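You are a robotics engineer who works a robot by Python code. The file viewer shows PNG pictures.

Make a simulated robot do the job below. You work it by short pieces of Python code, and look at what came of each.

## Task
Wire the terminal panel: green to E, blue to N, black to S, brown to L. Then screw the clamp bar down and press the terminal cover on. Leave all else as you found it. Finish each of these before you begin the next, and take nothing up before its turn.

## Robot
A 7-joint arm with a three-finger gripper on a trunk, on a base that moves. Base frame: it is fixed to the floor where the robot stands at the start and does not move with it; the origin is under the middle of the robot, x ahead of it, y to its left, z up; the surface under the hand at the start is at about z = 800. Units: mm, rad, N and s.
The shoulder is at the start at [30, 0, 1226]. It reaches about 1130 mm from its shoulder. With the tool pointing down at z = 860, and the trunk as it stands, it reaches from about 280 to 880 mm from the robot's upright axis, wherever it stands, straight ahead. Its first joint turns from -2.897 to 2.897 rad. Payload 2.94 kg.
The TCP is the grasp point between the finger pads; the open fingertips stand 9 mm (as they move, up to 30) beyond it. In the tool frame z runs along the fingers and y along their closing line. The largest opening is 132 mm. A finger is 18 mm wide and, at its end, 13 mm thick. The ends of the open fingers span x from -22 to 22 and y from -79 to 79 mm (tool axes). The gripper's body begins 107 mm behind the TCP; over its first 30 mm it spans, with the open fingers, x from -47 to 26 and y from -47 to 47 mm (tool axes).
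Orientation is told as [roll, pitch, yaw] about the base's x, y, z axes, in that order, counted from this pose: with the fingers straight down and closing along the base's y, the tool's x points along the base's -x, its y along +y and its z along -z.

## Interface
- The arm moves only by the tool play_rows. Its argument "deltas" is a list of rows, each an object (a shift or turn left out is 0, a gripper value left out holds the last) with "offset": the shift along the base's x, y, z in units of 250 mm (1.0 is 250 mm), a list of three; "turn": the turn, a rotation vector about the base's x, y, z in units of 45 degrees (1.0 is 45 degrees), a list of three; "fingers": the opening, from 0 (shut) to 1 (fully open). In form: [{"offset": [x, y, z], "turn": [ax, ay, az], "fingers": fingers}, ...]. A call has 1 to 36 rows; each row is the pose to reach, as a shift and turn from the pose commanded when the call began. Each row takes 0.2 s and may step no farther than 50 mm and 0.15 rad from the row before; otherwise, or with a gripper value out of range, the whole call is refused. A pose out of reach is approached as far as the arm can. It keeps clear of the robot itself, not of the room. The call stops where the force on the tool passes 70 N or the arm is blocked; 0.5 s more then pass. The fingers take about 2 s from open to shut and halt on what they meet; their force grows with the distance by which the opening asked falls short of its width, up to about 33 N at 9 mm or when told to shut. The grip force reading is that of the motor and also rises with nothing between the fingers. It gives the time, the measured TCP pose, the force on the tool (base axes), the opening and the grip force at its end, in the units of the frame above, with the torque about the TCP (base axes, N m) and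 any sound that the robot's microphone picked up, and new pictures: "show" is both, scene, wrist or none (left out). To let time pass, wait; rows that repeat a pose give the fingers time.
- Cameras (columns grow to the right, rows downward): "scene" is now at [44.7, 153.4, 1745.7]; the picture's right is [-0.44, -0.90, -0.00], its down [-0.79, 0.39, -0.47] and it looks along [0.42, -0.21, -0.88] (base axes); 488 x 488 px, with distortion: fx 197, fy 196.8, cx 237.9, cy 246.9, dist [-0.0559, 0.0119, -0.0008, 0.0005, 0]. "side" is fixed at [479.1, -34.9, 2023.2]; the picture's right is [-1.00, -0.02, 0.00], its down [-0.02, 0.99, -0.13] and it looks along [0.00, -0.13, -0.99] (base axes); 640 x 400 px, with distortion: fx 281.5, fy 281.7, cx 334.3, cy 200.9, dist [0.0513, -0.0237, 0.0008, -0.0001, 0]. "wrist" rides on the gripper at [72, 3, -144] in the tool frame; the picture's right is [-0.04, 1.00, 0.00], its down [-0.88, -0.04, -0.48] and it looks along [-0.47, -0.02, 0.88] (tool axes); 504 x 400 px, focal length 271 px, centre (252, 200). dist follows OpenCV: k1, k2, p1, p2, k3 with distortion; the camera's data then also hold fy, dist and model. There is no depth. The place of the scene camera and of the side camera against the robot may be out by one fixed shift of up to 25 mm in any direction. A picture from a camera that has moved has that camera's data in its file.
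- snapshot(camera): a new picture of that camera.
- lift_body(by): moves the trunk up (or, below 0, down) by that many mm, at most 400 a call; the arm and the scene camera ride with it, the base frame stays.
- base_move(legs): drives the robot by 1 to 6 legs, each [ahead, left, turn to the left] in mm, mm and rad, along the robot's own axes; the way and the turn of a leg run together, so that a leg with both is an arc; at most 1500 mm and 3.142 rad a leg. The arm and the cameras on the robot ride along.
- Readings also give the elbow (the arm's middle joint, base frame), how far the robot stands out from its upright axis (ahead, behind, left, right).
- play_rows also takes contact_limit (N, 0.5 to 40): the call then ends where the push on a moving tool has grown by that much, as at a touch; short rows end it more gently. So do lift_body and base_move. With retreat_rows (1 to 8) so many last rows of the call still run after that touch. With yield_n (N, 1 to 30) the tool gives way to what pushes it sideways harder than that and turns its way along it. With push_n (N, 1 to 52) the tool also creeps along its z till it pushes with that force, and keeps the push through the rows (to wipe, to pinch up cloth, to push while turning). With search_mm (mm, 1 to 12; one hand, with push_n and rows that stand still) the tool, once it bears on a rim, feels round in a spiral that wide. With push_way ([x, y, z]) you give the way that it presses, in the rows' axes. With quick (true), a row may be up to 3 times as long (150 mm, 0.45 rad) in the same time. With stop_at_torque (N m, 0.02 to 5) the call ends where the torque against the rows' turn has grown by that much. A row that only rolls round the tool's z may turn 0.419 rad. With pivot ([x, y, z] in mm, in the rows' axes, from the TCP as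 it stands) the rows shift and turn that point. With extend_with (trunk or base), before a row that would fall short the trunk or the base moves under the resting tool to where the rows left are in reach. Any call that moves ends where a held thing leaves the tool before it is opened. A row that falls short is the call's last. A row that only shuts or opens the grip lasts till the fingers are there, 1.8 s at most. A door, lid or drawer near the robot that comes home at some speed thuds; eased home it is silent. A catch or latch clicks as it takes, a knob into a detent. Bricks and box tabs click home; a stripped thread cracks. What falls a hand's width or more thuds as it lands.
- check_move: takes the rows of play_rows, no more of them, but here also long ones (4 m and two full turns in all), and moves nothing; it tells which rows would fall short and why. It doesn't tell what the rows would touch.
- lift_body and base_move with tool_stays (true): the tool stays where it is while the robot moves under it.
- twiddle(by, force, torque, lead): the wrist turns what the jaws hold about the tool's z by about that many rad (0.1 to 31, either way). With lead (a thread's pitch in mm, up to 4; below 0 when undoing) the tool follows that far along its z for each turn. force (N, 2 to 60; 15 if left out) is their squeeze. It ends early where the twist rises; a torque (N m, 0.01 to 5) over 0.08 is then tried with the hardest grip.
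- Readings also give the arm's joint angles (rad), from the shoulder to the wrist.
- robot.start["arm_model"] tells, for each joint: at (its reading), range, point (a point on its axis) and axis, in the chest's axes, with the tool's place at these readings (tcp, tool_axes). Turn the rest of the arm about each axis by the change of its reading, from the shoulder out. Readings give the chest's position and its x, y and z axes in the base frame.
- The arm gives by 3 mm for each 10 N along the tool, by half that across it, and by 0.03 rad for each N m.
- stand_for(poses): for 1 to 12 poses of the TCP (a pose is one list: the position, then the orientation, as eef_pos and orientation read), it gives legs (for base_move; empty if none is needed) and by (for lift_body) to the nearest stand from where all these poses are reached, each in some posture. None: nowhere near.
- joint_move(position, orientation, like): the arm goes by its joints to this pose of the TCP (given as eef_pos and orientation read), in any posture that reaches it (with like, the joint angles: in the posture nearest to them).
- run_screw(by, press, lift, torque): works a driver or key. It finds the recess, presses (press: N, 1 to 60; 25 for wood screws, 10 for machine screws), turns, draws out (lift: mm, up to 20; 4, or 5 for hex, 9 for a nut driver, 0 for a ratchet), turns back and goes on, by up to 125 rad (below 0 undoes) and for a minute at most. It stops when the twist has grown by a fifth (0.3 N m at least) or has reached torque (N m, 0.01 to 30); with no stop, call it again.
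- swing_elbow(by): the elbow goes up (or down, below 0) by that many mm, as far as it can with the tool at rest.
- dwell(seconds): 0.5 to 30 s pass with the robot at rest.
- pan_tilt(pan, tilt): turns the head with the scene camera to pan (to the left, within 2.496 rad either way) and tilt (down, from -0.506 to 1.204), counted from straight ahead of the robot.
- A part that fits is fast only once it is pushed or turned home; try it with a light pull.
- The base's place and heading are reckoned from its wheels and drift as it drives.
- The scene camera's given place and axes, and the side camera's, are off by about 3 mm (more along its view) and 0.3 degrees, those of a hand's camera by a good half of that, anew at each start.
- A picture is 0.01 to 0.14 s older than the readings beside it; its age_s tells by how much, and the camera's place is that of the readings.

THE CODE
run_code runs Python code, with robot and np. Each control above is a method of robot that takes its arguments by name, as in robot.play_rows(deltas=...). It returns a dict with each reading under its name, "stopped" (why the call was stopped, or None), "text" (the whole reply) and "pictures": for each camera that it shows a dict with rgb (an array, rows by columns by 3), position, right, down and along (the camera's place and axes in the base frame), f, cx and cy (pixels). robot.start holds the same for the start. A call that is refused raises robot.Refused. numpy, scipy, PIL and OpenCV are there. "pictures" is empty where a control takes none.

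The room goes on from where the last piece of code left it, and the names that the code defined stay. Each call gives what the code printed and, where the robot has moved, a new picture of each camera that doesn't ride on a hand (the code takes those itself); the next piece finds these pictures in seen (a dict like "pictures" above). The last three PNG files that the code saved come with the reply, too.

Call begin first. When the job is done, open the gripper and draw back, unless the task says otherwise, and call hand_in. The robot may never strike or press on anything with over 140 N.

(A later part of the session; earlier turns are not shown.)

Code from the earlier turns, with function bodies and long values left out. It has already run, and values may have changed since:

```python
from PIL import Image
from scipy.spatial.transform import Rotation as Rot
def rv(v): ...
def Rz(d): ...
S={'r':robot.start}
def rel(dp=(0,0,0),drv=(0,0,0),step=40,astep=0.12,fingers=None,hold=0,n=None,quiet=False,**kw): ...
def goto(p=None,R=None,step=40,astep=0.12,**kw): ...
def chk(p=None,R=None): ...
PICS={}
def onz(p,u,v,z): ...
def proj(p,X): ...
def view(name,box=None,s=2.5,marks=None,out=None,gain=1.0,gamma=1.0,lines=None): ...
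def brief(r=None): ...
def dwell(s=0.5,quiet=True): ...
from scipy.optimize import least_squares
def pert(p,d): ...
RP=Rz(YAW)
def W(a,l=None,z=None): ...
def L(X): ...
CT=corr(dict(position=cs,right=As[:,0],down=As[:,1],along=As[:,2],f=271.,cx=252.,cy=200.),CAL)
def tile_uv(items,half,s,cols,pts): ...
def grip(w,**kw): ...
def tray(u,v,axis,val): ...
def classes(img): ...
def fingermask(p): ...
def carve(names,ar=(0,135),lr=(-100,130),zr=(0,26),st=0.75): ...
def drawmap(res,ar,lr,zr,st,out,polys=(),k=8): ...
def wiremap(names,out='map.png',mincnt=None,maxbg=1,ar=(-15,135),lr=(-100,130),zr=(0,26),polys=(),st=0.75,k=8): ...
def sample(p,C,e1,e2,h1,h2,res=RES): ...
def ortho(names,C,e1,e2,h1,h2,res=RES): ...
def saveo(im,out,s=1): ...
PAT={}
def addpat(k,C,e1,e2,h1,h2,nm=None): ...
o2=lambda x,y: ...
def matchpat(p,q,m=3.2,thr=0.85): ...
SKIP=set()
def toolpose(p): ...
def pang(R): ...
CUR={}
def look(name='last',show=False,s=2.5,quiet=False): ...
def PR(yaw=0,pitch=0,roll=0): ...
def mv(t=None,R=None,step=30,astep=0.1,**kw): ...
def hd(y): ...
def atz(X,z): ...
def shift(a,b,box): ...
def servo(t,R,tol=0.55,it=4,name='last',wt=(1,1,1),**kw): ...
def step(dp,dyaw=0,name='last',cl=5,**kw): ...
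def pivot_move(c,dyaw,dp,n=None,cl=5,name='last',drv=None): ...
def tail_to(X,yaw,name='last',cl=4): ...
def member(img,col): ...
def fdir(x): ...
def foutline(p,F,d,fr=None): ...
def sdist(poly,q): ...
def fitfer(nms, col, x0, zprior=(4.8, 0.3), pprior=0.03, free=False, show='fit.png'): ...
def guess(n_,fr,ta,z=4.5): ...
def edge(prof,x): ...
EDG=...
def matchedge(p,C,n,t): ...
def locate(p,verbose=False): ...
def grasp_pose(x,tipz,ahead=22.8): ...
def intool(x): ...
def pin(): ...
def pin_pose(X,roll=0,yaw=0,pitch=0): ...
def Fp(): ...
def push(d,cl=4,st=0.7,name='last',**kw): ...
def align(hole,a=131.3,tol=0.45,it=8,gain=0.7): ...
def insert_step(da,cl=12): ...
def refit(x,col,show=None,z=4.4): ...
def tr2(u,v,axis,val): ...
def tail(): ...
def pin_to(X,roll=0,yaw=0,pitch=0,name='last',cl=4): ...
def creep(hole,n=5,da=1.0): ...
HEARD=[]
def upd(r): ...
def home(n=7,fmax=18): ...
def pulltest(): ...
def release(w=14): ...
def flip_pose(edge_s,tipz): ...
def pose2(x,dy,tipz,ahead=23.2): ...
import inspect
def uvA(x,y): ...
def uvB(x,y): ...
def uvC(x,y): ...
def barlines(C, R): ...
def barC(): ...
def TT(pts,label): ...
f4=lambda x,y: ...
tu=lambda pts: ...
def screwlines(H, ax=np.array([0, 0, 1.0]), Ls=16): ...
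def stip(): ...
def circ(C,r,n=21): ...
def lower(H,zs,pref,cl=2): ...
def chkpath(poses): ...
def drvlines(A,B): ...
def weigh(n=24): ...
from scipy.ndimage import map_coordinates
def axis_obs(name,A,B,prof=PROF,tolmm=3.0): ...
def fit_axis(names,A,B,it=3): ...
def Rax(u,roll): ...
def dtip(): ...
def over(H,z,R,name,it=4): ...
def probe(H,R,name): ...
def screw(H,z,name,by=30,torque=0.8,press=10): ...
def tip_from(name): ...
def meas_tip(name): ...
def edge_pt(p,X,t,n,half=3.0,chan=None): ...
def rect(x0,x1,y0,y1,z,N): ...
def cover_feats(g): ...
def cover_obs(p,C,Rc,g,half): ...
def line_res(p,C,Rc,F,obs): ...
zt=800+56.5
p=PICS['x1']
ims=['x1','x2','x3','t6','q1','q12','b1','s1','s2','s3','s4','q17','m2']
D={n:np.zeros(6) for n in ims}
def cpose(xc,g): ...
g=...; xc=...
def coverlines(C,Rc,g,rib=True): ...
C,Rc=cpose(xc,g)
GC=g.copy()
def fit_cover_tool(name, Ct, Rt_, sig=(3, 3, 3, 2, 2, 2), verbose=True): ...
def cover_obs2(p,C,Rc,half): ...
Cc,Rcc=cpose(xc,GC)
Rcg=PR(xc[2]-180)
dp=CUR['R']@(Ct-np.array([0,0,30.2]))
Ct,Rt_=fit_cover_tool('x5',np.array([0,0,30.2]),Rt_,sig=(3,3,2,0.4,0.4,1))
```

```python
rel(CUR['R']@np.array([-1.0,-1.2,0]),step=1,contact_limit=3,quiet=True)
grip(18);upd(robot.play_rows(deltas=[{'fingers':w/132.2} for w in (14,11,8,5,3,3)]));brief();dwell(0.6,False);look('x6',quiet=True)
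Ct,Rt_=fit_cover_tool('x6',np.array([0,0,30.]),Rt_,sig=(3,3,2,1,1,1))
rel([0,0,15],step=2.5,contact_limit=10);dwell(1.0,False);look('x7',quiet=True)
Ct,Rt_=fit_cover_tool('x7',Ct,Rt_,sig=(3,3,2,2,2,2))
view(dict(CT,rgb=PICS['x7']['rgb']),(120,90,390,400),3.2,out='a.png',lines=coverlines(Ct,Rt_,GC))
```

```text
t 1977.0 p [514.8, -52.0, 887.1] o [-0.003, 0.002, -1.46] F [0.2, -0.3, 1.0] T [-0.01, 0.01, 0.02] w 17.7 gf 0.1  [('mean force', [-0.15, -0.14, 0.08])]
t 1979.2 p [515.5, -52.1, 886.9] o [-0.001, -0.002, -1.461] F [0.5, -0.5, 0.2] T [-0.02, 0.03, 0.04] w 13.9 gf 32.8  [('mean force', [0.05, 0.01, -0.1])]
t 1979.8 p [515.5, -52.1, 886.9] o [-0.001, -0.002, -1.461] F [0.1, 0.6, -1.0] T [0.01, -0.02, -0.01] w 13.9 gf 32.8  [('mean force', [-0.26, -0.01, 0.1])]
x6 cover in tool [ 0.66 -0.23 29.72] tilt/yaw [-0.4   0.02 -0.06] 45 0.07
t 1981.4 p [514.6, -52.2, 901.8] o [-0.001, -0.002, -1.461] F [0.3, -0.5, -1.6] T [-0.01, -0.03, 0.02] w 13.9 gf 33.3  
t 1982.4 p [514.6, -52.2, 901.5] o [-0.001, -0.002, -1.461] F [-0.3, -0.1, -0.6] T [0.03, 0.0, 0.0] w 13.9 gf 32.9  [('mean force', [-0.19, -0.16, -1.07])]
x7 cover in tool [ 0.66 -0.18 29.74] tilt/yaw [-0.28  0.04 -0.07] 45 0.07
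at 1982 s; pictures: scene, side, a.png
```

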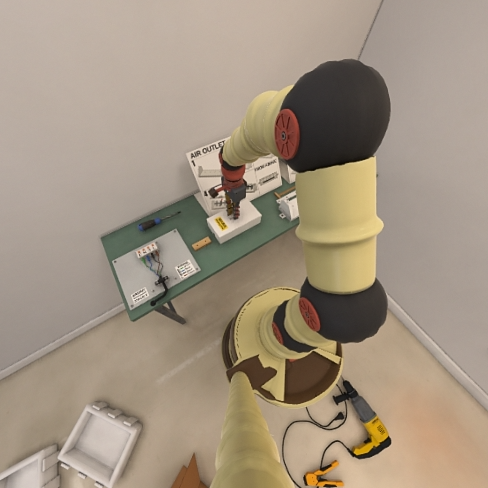

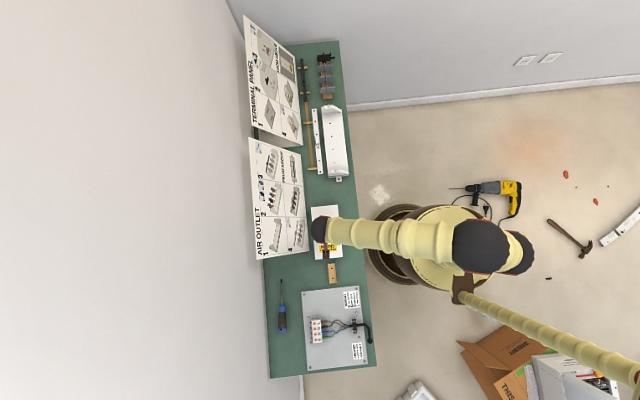

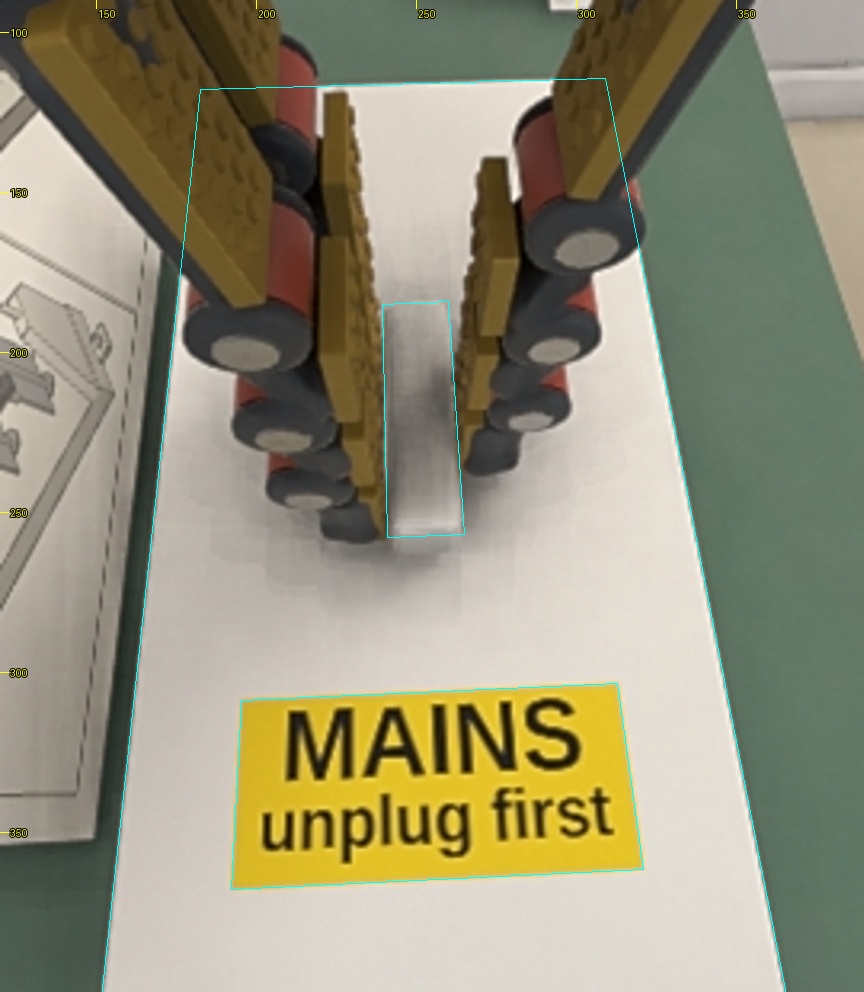

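```python
goto(W(70,-378,150),Rcg,step=15)
goto(W(70,-110,150),Rcg,step=25)
goto(W(82.7,0,150),PR(0),step=20,astep=0.08);dwell(0.8,False)
print({k:L(q['C']).round(0).tolist() for k,q in PAT.items()},SKIP)
look('y1');print(PICS['y1'].get('used'))
Ct,Rt_=fit_cover_tool('y1',Ct,Rt_,sig=(1,1,1,1,1,1)) if False else (Ct,Rt_)
view(dict(CT,rgb=PICS['y1']['rgb']),s=2.5,out='a.png',lines=coverlines(Ct,Rt_,GC))
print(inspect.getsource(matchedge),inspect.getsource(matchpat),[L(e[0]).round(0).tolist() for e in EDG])
```

```text
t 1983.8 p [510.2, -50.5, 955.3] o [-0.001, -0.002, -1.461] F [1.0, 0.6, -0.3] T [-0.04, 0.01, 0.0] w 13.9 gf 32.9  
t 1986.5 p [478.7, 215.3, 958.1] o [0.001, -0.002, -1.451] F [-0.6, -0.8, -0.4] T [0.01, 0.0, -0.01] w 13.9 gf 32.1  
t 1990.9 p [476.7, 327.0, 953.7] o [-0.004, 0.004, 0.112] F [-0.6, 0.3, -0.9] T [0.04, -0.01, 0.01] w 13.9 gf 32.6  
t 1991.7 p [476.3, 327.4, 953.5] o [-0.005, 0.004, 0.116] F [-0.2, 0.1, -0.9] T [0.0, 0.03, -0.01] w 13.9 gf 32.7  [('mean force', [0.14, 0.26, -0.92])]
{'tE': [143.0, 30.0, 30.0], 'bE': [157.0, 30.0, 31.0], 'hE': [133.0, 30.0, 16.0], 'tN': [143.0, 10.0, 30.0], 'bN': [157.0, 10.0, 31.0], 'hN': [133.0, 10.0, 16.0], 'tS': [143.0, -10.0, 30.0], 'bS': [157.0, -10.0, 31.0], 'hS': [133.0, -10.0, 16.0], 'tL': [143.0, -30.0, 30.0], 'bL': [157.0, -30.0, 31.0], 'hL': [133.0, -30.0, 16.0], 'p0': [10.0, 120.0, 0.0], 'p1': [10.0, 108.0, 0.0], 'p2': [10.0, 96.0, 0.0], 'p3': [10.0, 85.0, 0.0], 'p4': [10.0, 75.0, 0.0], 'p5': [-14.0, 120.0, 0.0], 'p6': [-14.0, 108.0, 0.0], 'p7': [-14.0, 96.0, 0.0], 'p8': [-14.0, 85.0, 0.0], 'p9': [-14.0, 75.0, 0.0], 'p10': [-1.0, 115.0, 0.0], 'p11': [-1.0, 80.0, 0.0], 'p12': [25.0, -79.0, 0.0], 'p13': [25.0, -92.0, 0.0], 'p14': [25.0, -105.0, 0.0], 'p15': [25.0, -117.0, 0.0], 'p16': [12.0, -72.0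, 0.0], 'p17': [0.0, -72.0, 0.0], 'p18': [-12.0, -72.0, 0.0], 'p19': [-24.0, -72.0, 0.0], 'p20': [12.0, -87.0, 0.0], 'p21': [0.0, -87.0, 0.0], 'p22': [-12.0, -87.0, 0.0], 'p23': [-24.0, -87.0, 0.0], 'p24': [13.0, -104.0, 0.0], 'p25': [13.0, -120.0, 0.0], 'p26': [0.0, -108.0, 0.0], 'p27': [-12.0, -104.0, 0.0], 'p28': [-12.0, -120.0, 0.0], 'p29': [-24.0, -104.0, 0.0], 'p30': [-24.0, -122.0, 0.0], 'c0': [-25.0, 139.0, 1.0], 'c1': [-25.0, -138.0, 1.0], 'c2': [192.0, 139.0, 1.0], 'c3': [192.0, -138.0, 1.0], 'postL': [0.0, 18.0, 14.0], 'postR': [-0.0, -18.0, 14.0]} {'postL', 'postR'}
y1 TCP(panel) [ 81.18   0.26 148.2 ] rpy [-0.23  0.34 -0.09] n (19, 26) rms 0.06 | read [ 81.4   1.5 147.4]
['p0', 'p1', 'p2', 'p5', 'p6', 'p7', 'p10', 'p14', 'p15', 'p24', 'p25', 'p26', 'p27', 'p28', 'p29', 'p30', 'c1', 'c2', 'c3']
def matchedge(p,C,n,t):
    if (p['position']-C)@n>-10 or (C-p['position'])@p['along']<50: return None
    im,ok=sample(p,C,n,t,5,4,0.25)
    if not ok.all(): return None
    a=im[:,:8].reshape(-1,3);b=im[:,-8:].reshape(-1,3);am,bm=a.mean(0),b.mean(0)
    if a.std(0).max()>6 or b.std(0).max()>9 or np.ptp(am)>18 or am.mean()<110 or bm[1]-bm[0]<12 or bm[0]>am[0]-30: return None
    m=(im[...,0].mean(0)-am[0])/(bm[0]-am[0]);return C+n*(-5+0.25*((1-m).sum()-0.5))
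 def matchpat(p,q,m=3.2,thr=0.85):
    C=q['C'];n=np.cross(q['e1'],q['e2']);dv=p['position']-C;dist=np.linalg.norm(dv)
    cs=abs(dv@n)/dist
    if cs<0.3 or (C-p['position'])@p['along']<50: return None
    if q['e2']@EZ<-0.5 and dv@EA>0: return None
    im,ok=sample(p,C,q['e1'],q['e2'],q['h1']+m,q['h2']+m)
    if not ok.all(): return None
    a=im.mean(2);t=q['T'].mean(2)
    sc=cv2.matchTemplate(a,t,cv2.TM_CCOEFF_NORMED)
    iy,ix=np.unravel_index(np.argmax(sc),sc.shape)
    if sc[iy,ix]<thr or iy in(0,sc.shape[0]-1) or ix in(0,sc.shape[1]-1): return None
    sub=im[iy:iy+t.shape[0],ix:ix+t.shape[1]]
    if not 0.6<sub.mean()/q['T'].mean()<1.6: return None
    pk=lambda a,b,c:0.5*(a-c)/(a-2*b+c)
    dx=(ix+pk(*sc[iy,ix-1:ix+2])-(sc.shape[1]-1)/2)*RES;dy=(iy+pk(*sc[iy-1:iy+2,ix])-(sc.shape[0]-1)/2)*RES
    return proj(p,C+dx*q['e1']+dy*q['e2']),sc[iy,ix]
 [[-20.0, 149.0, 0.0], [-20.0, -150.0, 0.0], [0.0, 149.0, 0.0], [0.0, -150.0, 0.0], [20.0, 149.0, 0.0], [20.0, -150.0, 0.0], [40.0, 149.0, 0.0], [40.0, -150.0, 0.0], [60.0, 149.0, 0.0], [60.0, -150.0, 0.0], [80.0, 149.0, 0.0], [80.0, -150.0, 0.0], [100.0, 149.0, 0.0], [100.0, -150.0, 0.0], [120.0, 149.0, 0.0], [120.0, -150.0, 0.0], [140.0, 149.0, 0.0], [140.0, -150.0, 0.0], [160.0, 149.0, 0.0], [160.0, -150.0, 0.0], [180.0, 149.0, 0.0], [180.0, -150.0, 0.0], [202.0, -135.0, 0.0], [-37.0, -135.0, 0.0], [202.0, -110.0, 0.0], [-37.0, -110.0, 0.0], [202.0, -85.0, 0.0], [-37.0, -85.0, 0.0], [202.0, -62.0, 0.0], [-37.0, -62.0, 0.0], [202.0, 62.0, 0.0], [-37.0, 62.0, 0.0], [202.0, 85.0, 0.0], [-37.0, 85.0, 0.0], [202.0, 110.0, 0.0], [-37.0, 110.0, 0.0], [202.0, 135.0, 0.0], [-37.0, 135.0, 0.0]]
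at 1992 s; pictures: scene, side, a.png
```

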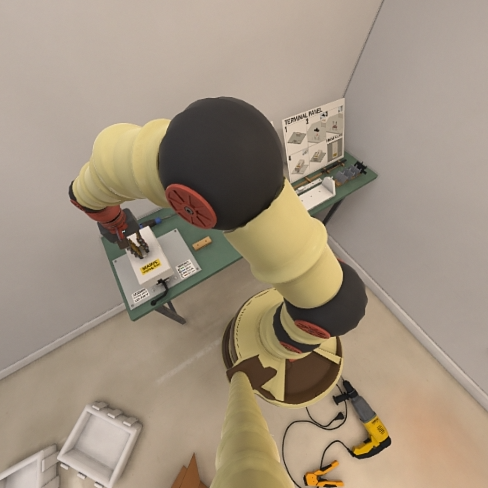

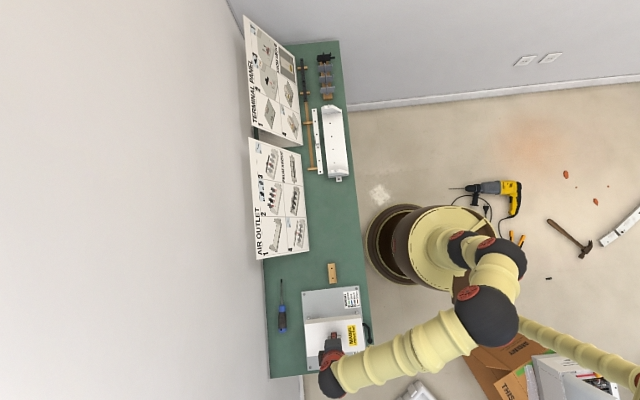

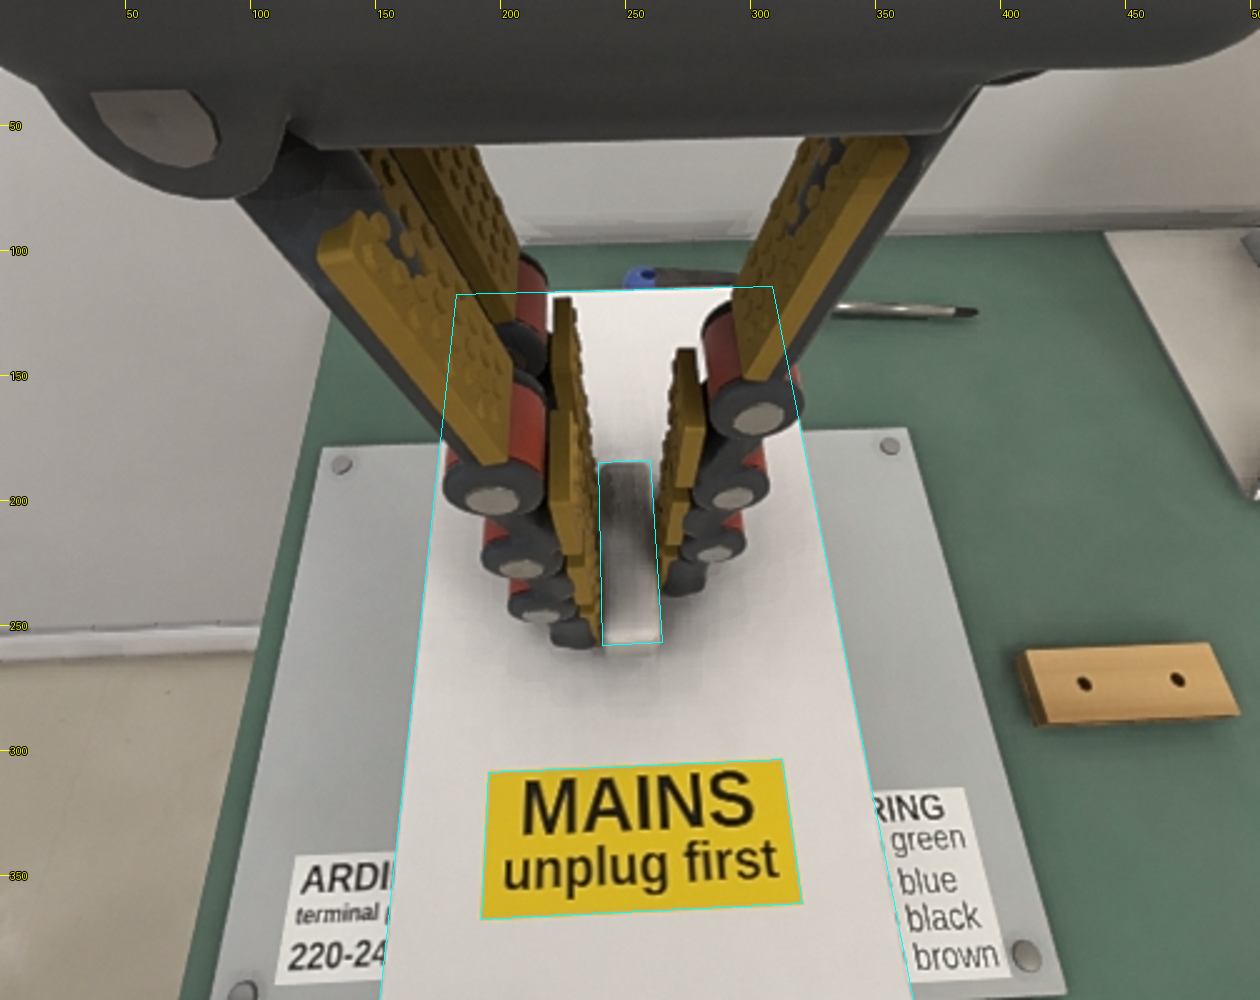

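```python
SKIP.update([k for k in PAT if k[0] in 'tbh'])
CB=Ct+Rt_@np.array([0,0,-GC[2]]);Rd=RP@Rz(180)@Rt_.T;print(CB,pang(Rd))
def cov():
    Rc=CUR['R']@Rt_;e=np.degrees(Rot.from_matrix(RP.T@Rc@Rz(180)).as_rotvec())
    return L(CUR['t']+CUR['R']@CB).round(2),e.round(2)
servo(W(82.7,0,40)-Rd@CB,Rd,tol=0.7,it=3,name='y2',step=6,contact_limit=3);print(cov())
r=servo(W(82.7,0,17)-Rd@CB,Rd,tol=0.5,it=4,name='y3',step=2.5,contact_limit=2);print(cov())
view(dict(CT,rgb=PICS['y3']['rgb']),s=2,out='a.png',lines=coverlines(Ct,Rt_,GC))
```

```text
[ 0.70158797  0.08987914 85.95621576] [-0.27979287 -0.04268389 -0.06545365]
servo 1 TCP [ 83.32   0.42 126.59] err [-0.02  0.09  0.64] rpy [ 0.07  0.15 -0.1 ] n (14, 25) F [-0.22, 0.14, -1.32]
(array([82.39,  0.62, 40.64]), array([ 0.35,  0.2 , -0.03]))
servo 4 TCP [ 84.26   0.46 102.86] err [ 0.92  0.13 -0.09] rpy [-0.24 -0.24 -0.1 ] n (18, 24) F [-0.64, 0.26, -0.89]
(array([83.91,  0.19, 16.91]), array([ 0.04, -0.19, -0.03]))
at 2000 s; pictures: scene, side, a.png
```

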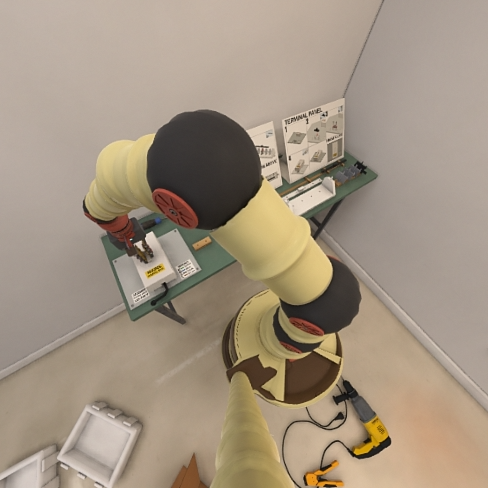

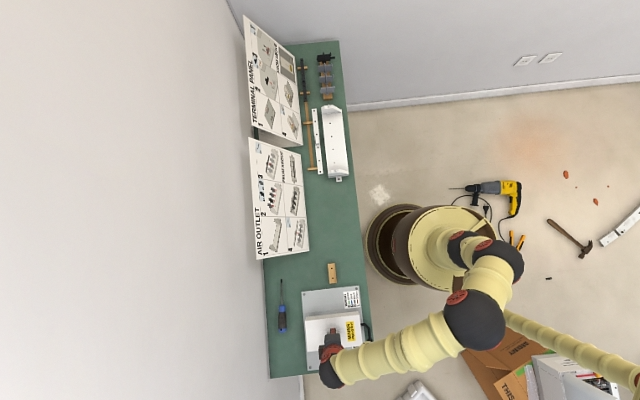

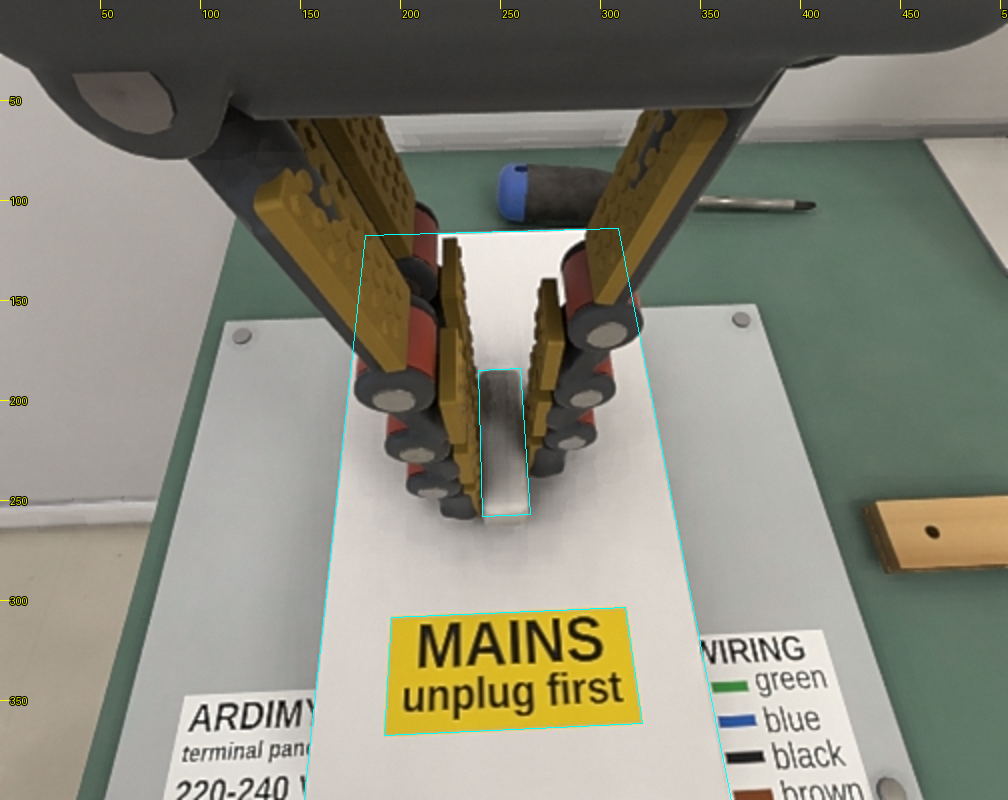

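```python
for i,z in enumerate((12,8,5,2.5,0.5)):
    c,e=cov();d=np.array([(82.7-c[0])*0.7,(0-c[1])*0.7,z-c[2]])
    r=rel(RP@d,step=0.8,contact_limit=4,quiet=True);dwell(0.6);look('y4',quiet=True)
    print(z,cov(),Fp(),(np.array(S['r']['torque'])@RP).round(2),bool(r['stopped']),HEARD[-1])
    if r['stopped'] or Fp()[2]>3: break
view(dict(CT,rgb=PICS['y4']['rgb']),s=2,out='a.png',lines=coverlines(Ct,Rt_,GC))
```

```text
12 (array([82.79,  0.69, 12.54]), array([ 0.02, -0.2 , -0.02])) [-0.2  0.4 -1.2] [ 0.03 -0.01 -0.02] False (1042.1, 'snap')
8 (array([8.224e+01, 3.000e-02, 7.650e+00]), array([ 0.03, -0.19, -0.02])) [-0.1  0.1 -1.2] [-0.01  0.02  0.  ] False (1042.1, 'snap')
5 (array([81.98, -0.18,  5.95]), array([ 0.03, -0.24, -0.01])) [ 0.2  0.1 -1. ] [-0.03  0.01  0.01] False (1042.1, 'snap')
2.5 (array([82.66, -0.24,  2.93]), array([ 0.09, -0.18,  0.03])) [ 0.2  0.4 -1. ] [0.01 0.02 0.05] False (1042.1, 'snap')
t 2009.5 p [478.5, 328.0, 892.3] o [-0.001, -0.002, 0.119] F [-2.4, -0.2, 0.3] T [0.09, 0.07, -0.01] w 13.9 gf 32.6 STOP stopped in row 4: the force on the tool changed by as much as was asked; the commanded pose now lies on the row's line, as far along as the tool got [('heard', 'snap'), ('stopped in row 4', "the force on the tool changed by as much as was asked; the commanded pose now lies on the row's line, as far along as the tool got")]
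0.5 (array([82.7 ,  0.13,  0.15]), array([ 0.15, -0.01,  0.04])) [-2.4  0.4  0.3] [0.09 0.11 0.06] True (2009.5, 'snap')
at 2010 s; pictures: scene, side, a.png
```

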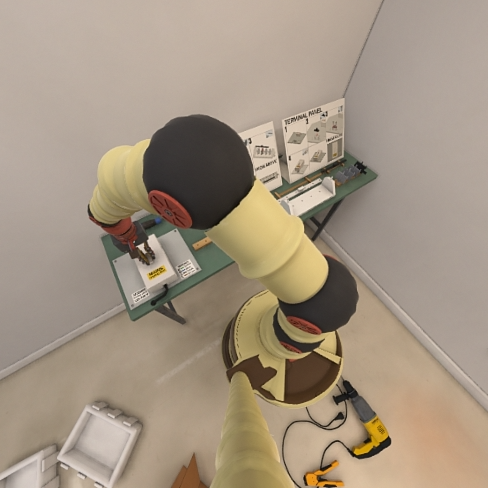

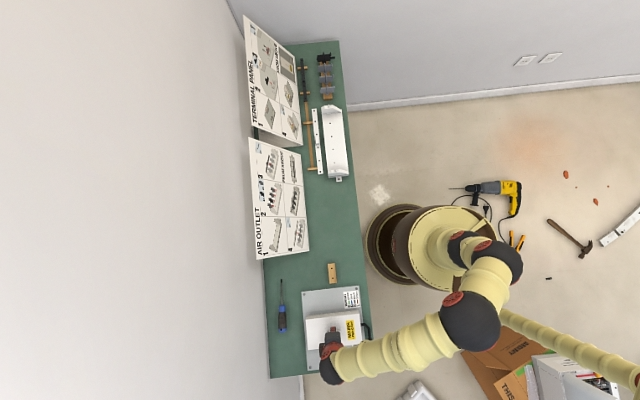

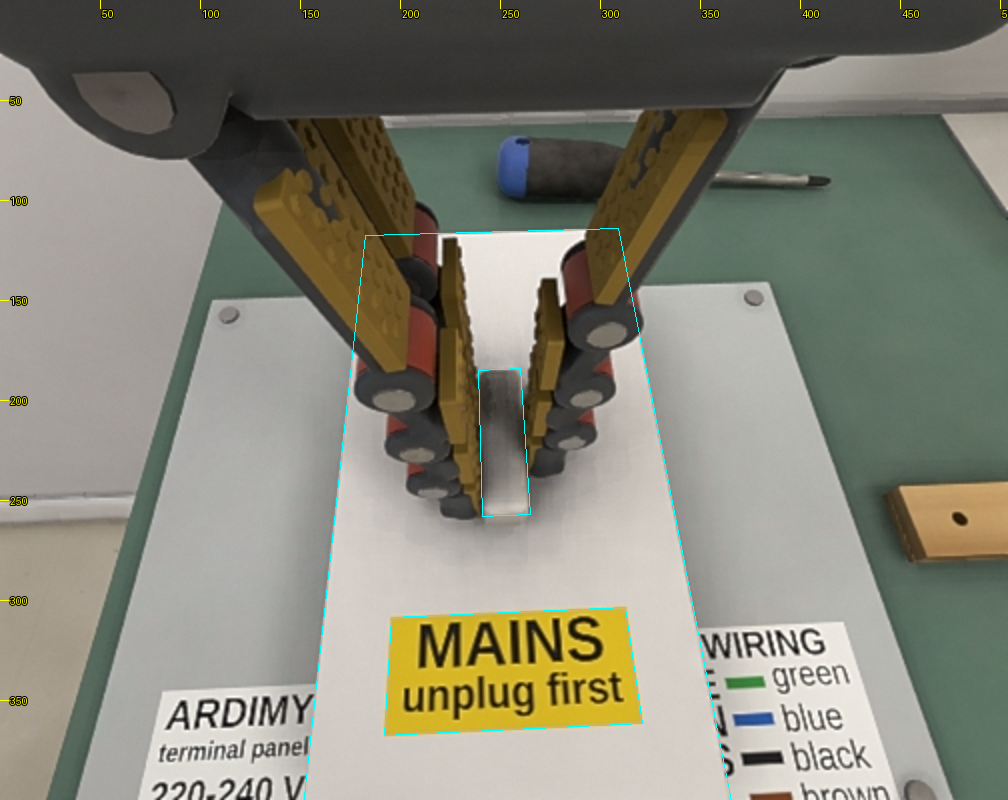

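```python
r=upd(robot.play_rows(deltas=[{'offset':[0,0,0]}]*10,push_n=20));brief();dwell(0.6);look('y5',quiet=True);print('pressed',cov(),Fp(),HEARD[-2:])
for i in range(14):
    fz=Fp()[2]
    if fz<-3.2: break
    d=float(np.clip((fz+4.0)*0.22,0.5,3.0));rel([0,0,d],step=0.8,quiet=True);dwell(0.6);look('y6',quiet=True);print(round(d,1),cov(),Fp())
    if cov()[0][2]>1.5: break
print(HEARD[-2:])
```

```text
t 2012.2 p [478.5, 328.0, 892.3] o [-0.001, -0.002, 0.119] F [-7.8, -4.3, 20.0] T [-0.1, 0.39, 0.02] w 13.9 gf 33.2  [('mean force', [-6.7, -3.31, 17.35])]
pressed (array([82.71,  0.13,  0.13]), array([ 0.14, -0.  ,  0.03])) [-8.1 -3.  18.9] [(1042.1, 'snap'), (2009.5, 'snap')]
3.0 (array([82.71,  0.14,  0.12]), array([ 0.15, -0.01,  0.03])) [-8.3  0.2 11.1]
3.0 (array([82.7 ,  0.15,  0.13]), array([ 0.16, -0.03,  0.03])) [-2.5  1.8  3.2]
1.6 (array([82.71,  0.15,  0.14]), array([ 0.17, -0.03,  0.03])) [-1.1  2.9 -0.8]
0.7 (array([82.71,  0.14,  0.14]), array([ 0.18, -0.03,  0.03])) [-0.7  3.4 -1.5]
0.6 (array([82.71,  0.15,  0.13]), array([ 0.2 , -0.03,  0.03])) [-2.5  4.7 -3.3]
[(1042.1, 'snap'), (2009.5, 'snap')]
at 2019 s; pictures: scene, side
```

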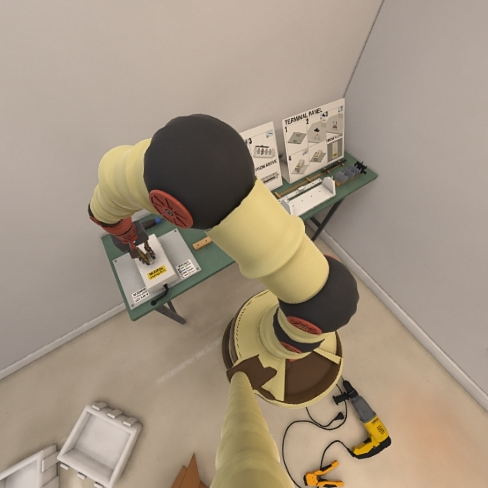

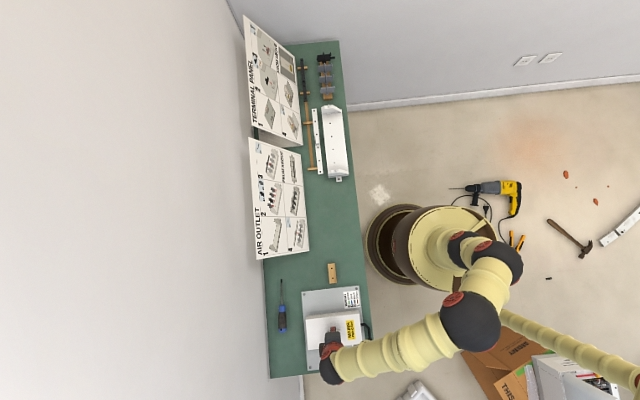

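```python
rel(RP@np.array([-0.3,0.8,-1.5]),step=0.8,quiet=True);dwell(0.6);print(Fp())
upd(robot.play_rows(deltas=[{'fingers':w/132.2} for w in (8,12,16,22,28)]));brief();dwell(0.5);print(Fp())
rel([0,0,40],step=5,contact_limit=3)
grip(132)
goto(W(60,0,175),PR(0));dwell(0.6);look('z1')
Cf,Rf=W(82.7,0,GC[2]),RP@Rz(180)
view('z1',s=2.2,out='a.png',lines=coverlines(Cf,Rf,GC))
Rv=PR(-35,-35);pp=W(-45,25,115);chk(pp,Rv)
```

```text
[-2.6  0.8  1.9]
t 2022.9 p [478.3, 328.4, 892.3] o [-0.003, 0.004, 0.12] F [0.2, -1.5, -0.2] T [0.0, 0.03, -0.02] w 27.9 gf 0.1  [('mean force', [-0.92, -0.18, -0.07])]
[-0.1  0.4  0.3]
t 2025.5 p [479.4, 327.6, 930.7] o [-0.008, -0.005, 0.117] F [0.1, 0.4, 0.0] T [-0.01, 0.0, -0.02] w 27.9 gf 0.0  
t 2027.5 p [480.0, 328.4, 931.5] o [-0.007, -0.004, 0.117] F [-0.3, 0.8, -0.1] T [0.03, 0.01, -0.02] w 131.9 gf 0.0  [('mean force', [-0.05, -0.13, -0.01])]
t 2028.4 p [452.9, 323.2, 979.7] o [-0.001, -0.008, 0.118] F [0.2, 0.1, 0.0] T [0.0, -0.03, 0.02] w 131.9 gf 0.0  
z1 TCP(panel) [ 59.58  -0.33 174.  ] rpy [-0.19 -0.1  -0.06] n (34, 28) rms 0.06 | read [ 58.2   0.4 173.6]
every row is in reach
at 2029 s; pictures: scene, side, a.png
```

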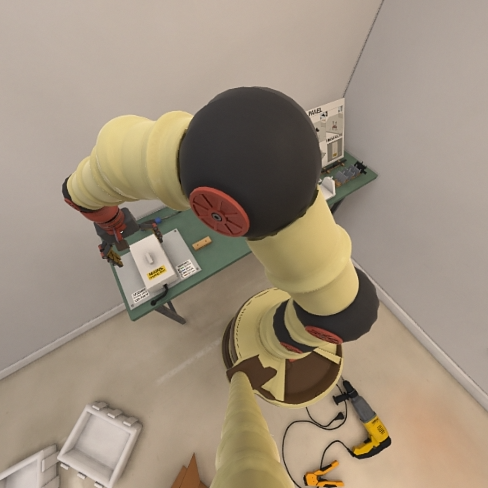

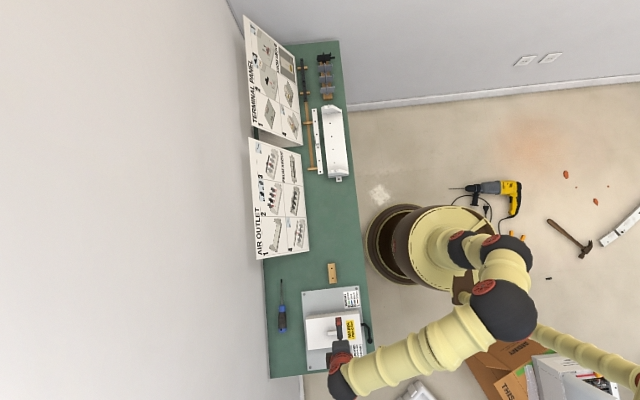

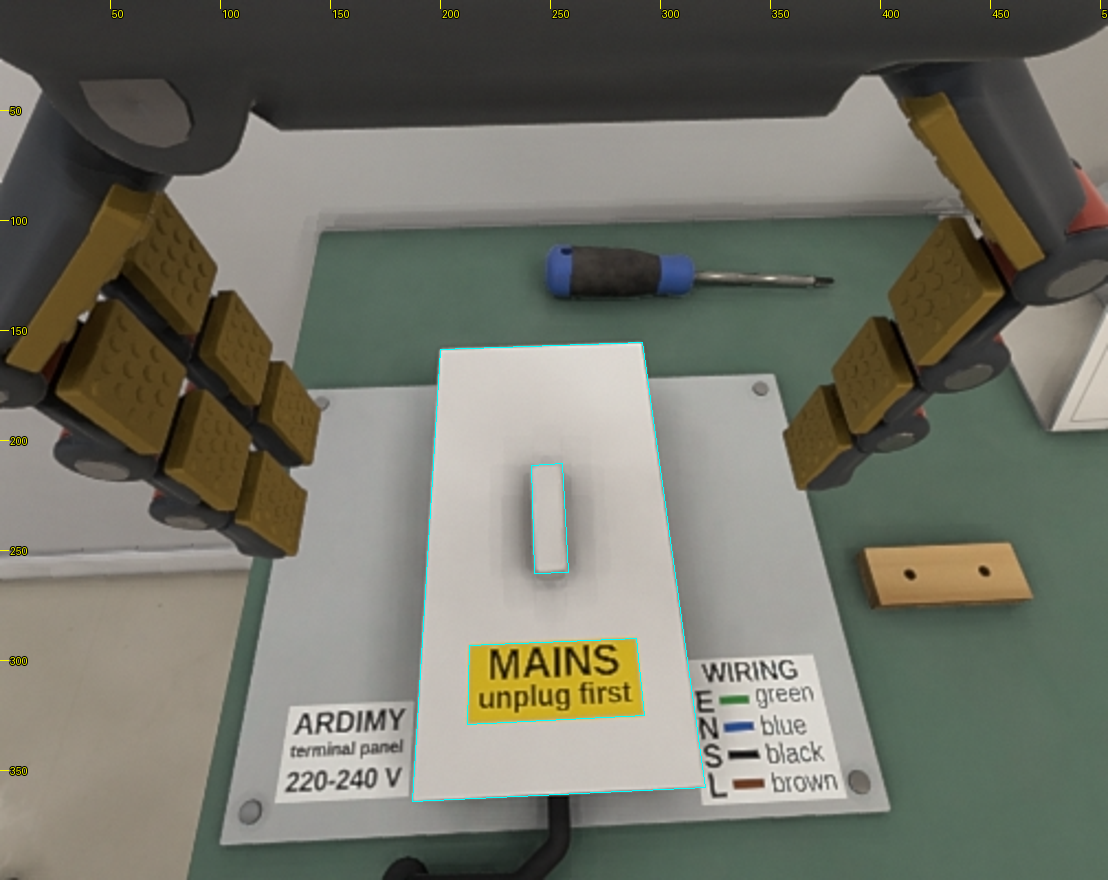

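```python
goto(W(-45,25,150),Rv,astep=0.08,step=20)
goto(pp,Rv,step=8,contact_limit=3);dwell(0.6);look('z2');view('z2',s=2.4,out='a.png')
goto(W(-45,25,190),Rv,step=15)
goto(W(-30,40,260),PR(0),astep=0.08,step=20)
upd(robot.lift_body(by=100));brief()
dwell(1.0)
sd=robot.snapshot(camera='side')['pictures']['side']['rgb'];s0=robot.start['pictures']['side']['rgb']
M=Image.new('RGB',(1080,1110))
for i,a in enumerate((s0,sd)): M.paste(Image.fromarray(a).crop((225,10,405,380)).resize((540,1110),Image.BICUBIC),(540*i,0))
M.save('b.png');print(HEARD)
```

```text
t 2031.6 p [349.1, 337.4, 956.9] o [0.003, -0.614, -0.493] F [0.4, -0.2, 0.6] T [0.03, 0.0, 0.02] w 131.9 gf 0.0  
t 2033.3 p [348.0, 334.1, 921.7] o [-0.001, -0.605, -0.491] F [1.1, 1.0, 0.4] T [0.0, 0.01, -0.03] w 131.9 gf 0.2  
z2 TCP(panel) [-45.79  22.5  115.84] rpy [ -0.17 -34.54 -34.93] n (18, 19) rms 0.06 | read [-44.9  23.  115.3]
t 2035.3 p [348.6, 335.4, 995.9] o [0.0, -0.607, -0.498] F [-0.9, 0.0, -0.2] T [-0.04, 0.02, 0.02] w 131.9 gf 0.3  
t 2038.1 p [359.1, 351.6, 1066.4] o [0.0, -0.006, 0.116] F [0.3, -0.5, -1.1] T [0.01, -0.02, 0.01] w 131.9 gf 0.1  
t 2039.8 p [359.2, 352.7, 1164.3] o [-0.002, -0.008, 0.115] F [-0.3, -0.4, 0.0] T [0.0, -0.01, 0.02] w 131.9 gf 0.2  
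[(649.3, 'snap'), (763.2, 'snap'), (1042.1, 'snap'), (2009.5, 'snap')]
at 2041 s; pictures: scene, side, a.png, b.png
```

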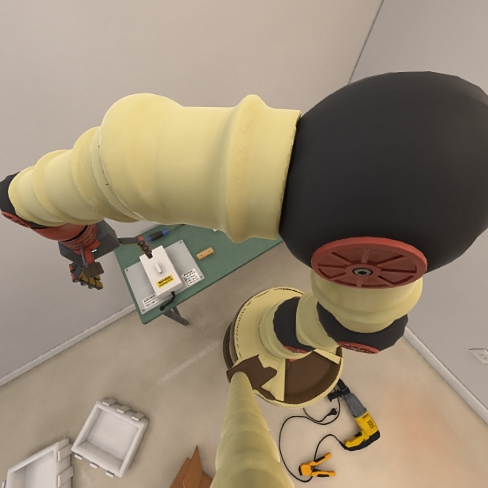

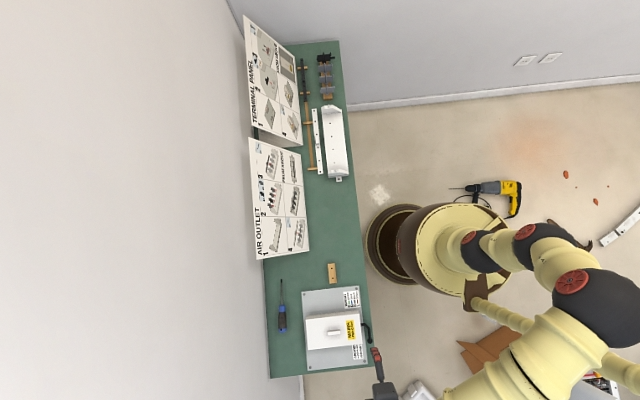

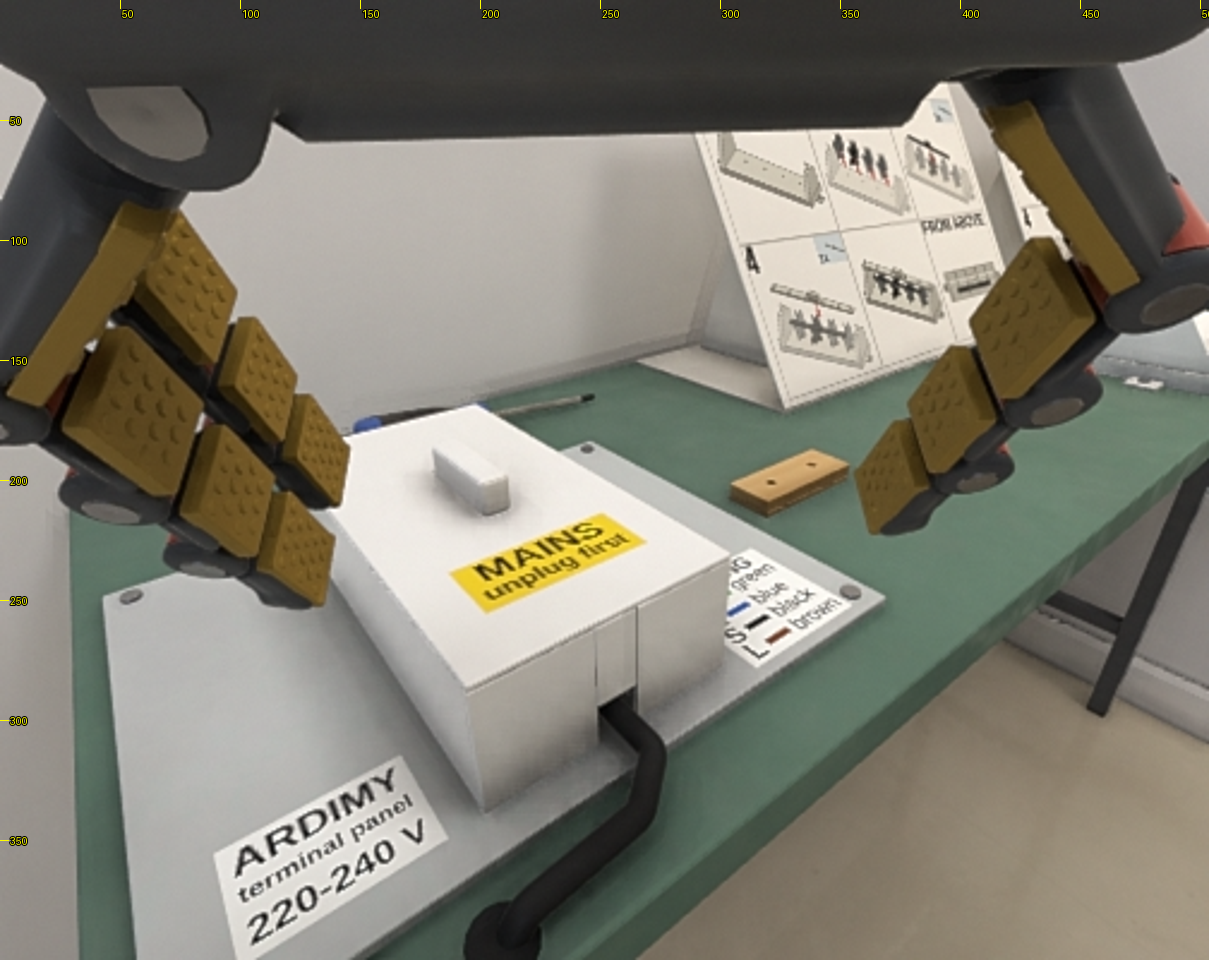

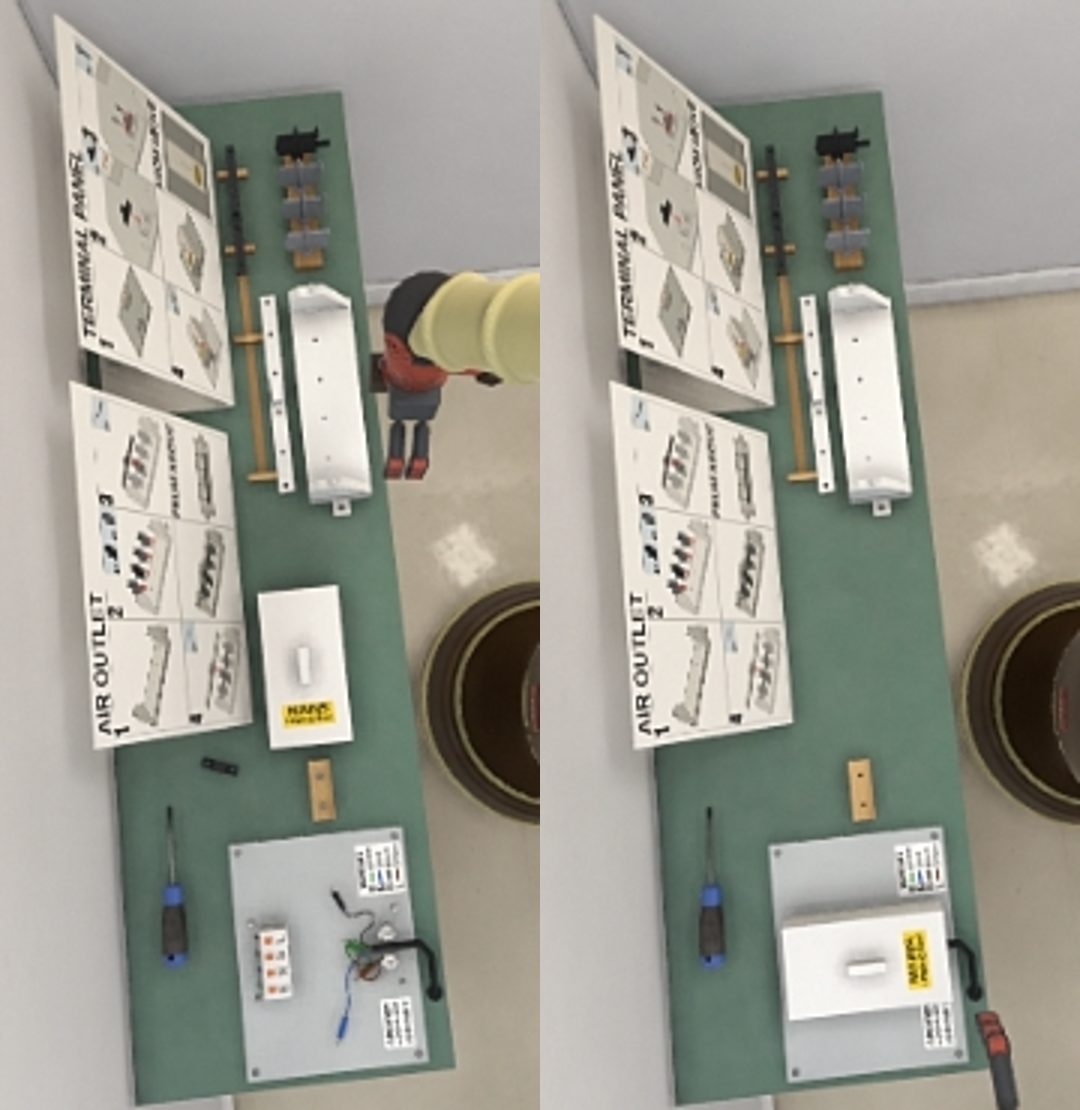

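Request:
hand_in()

```text
Handed in.
```

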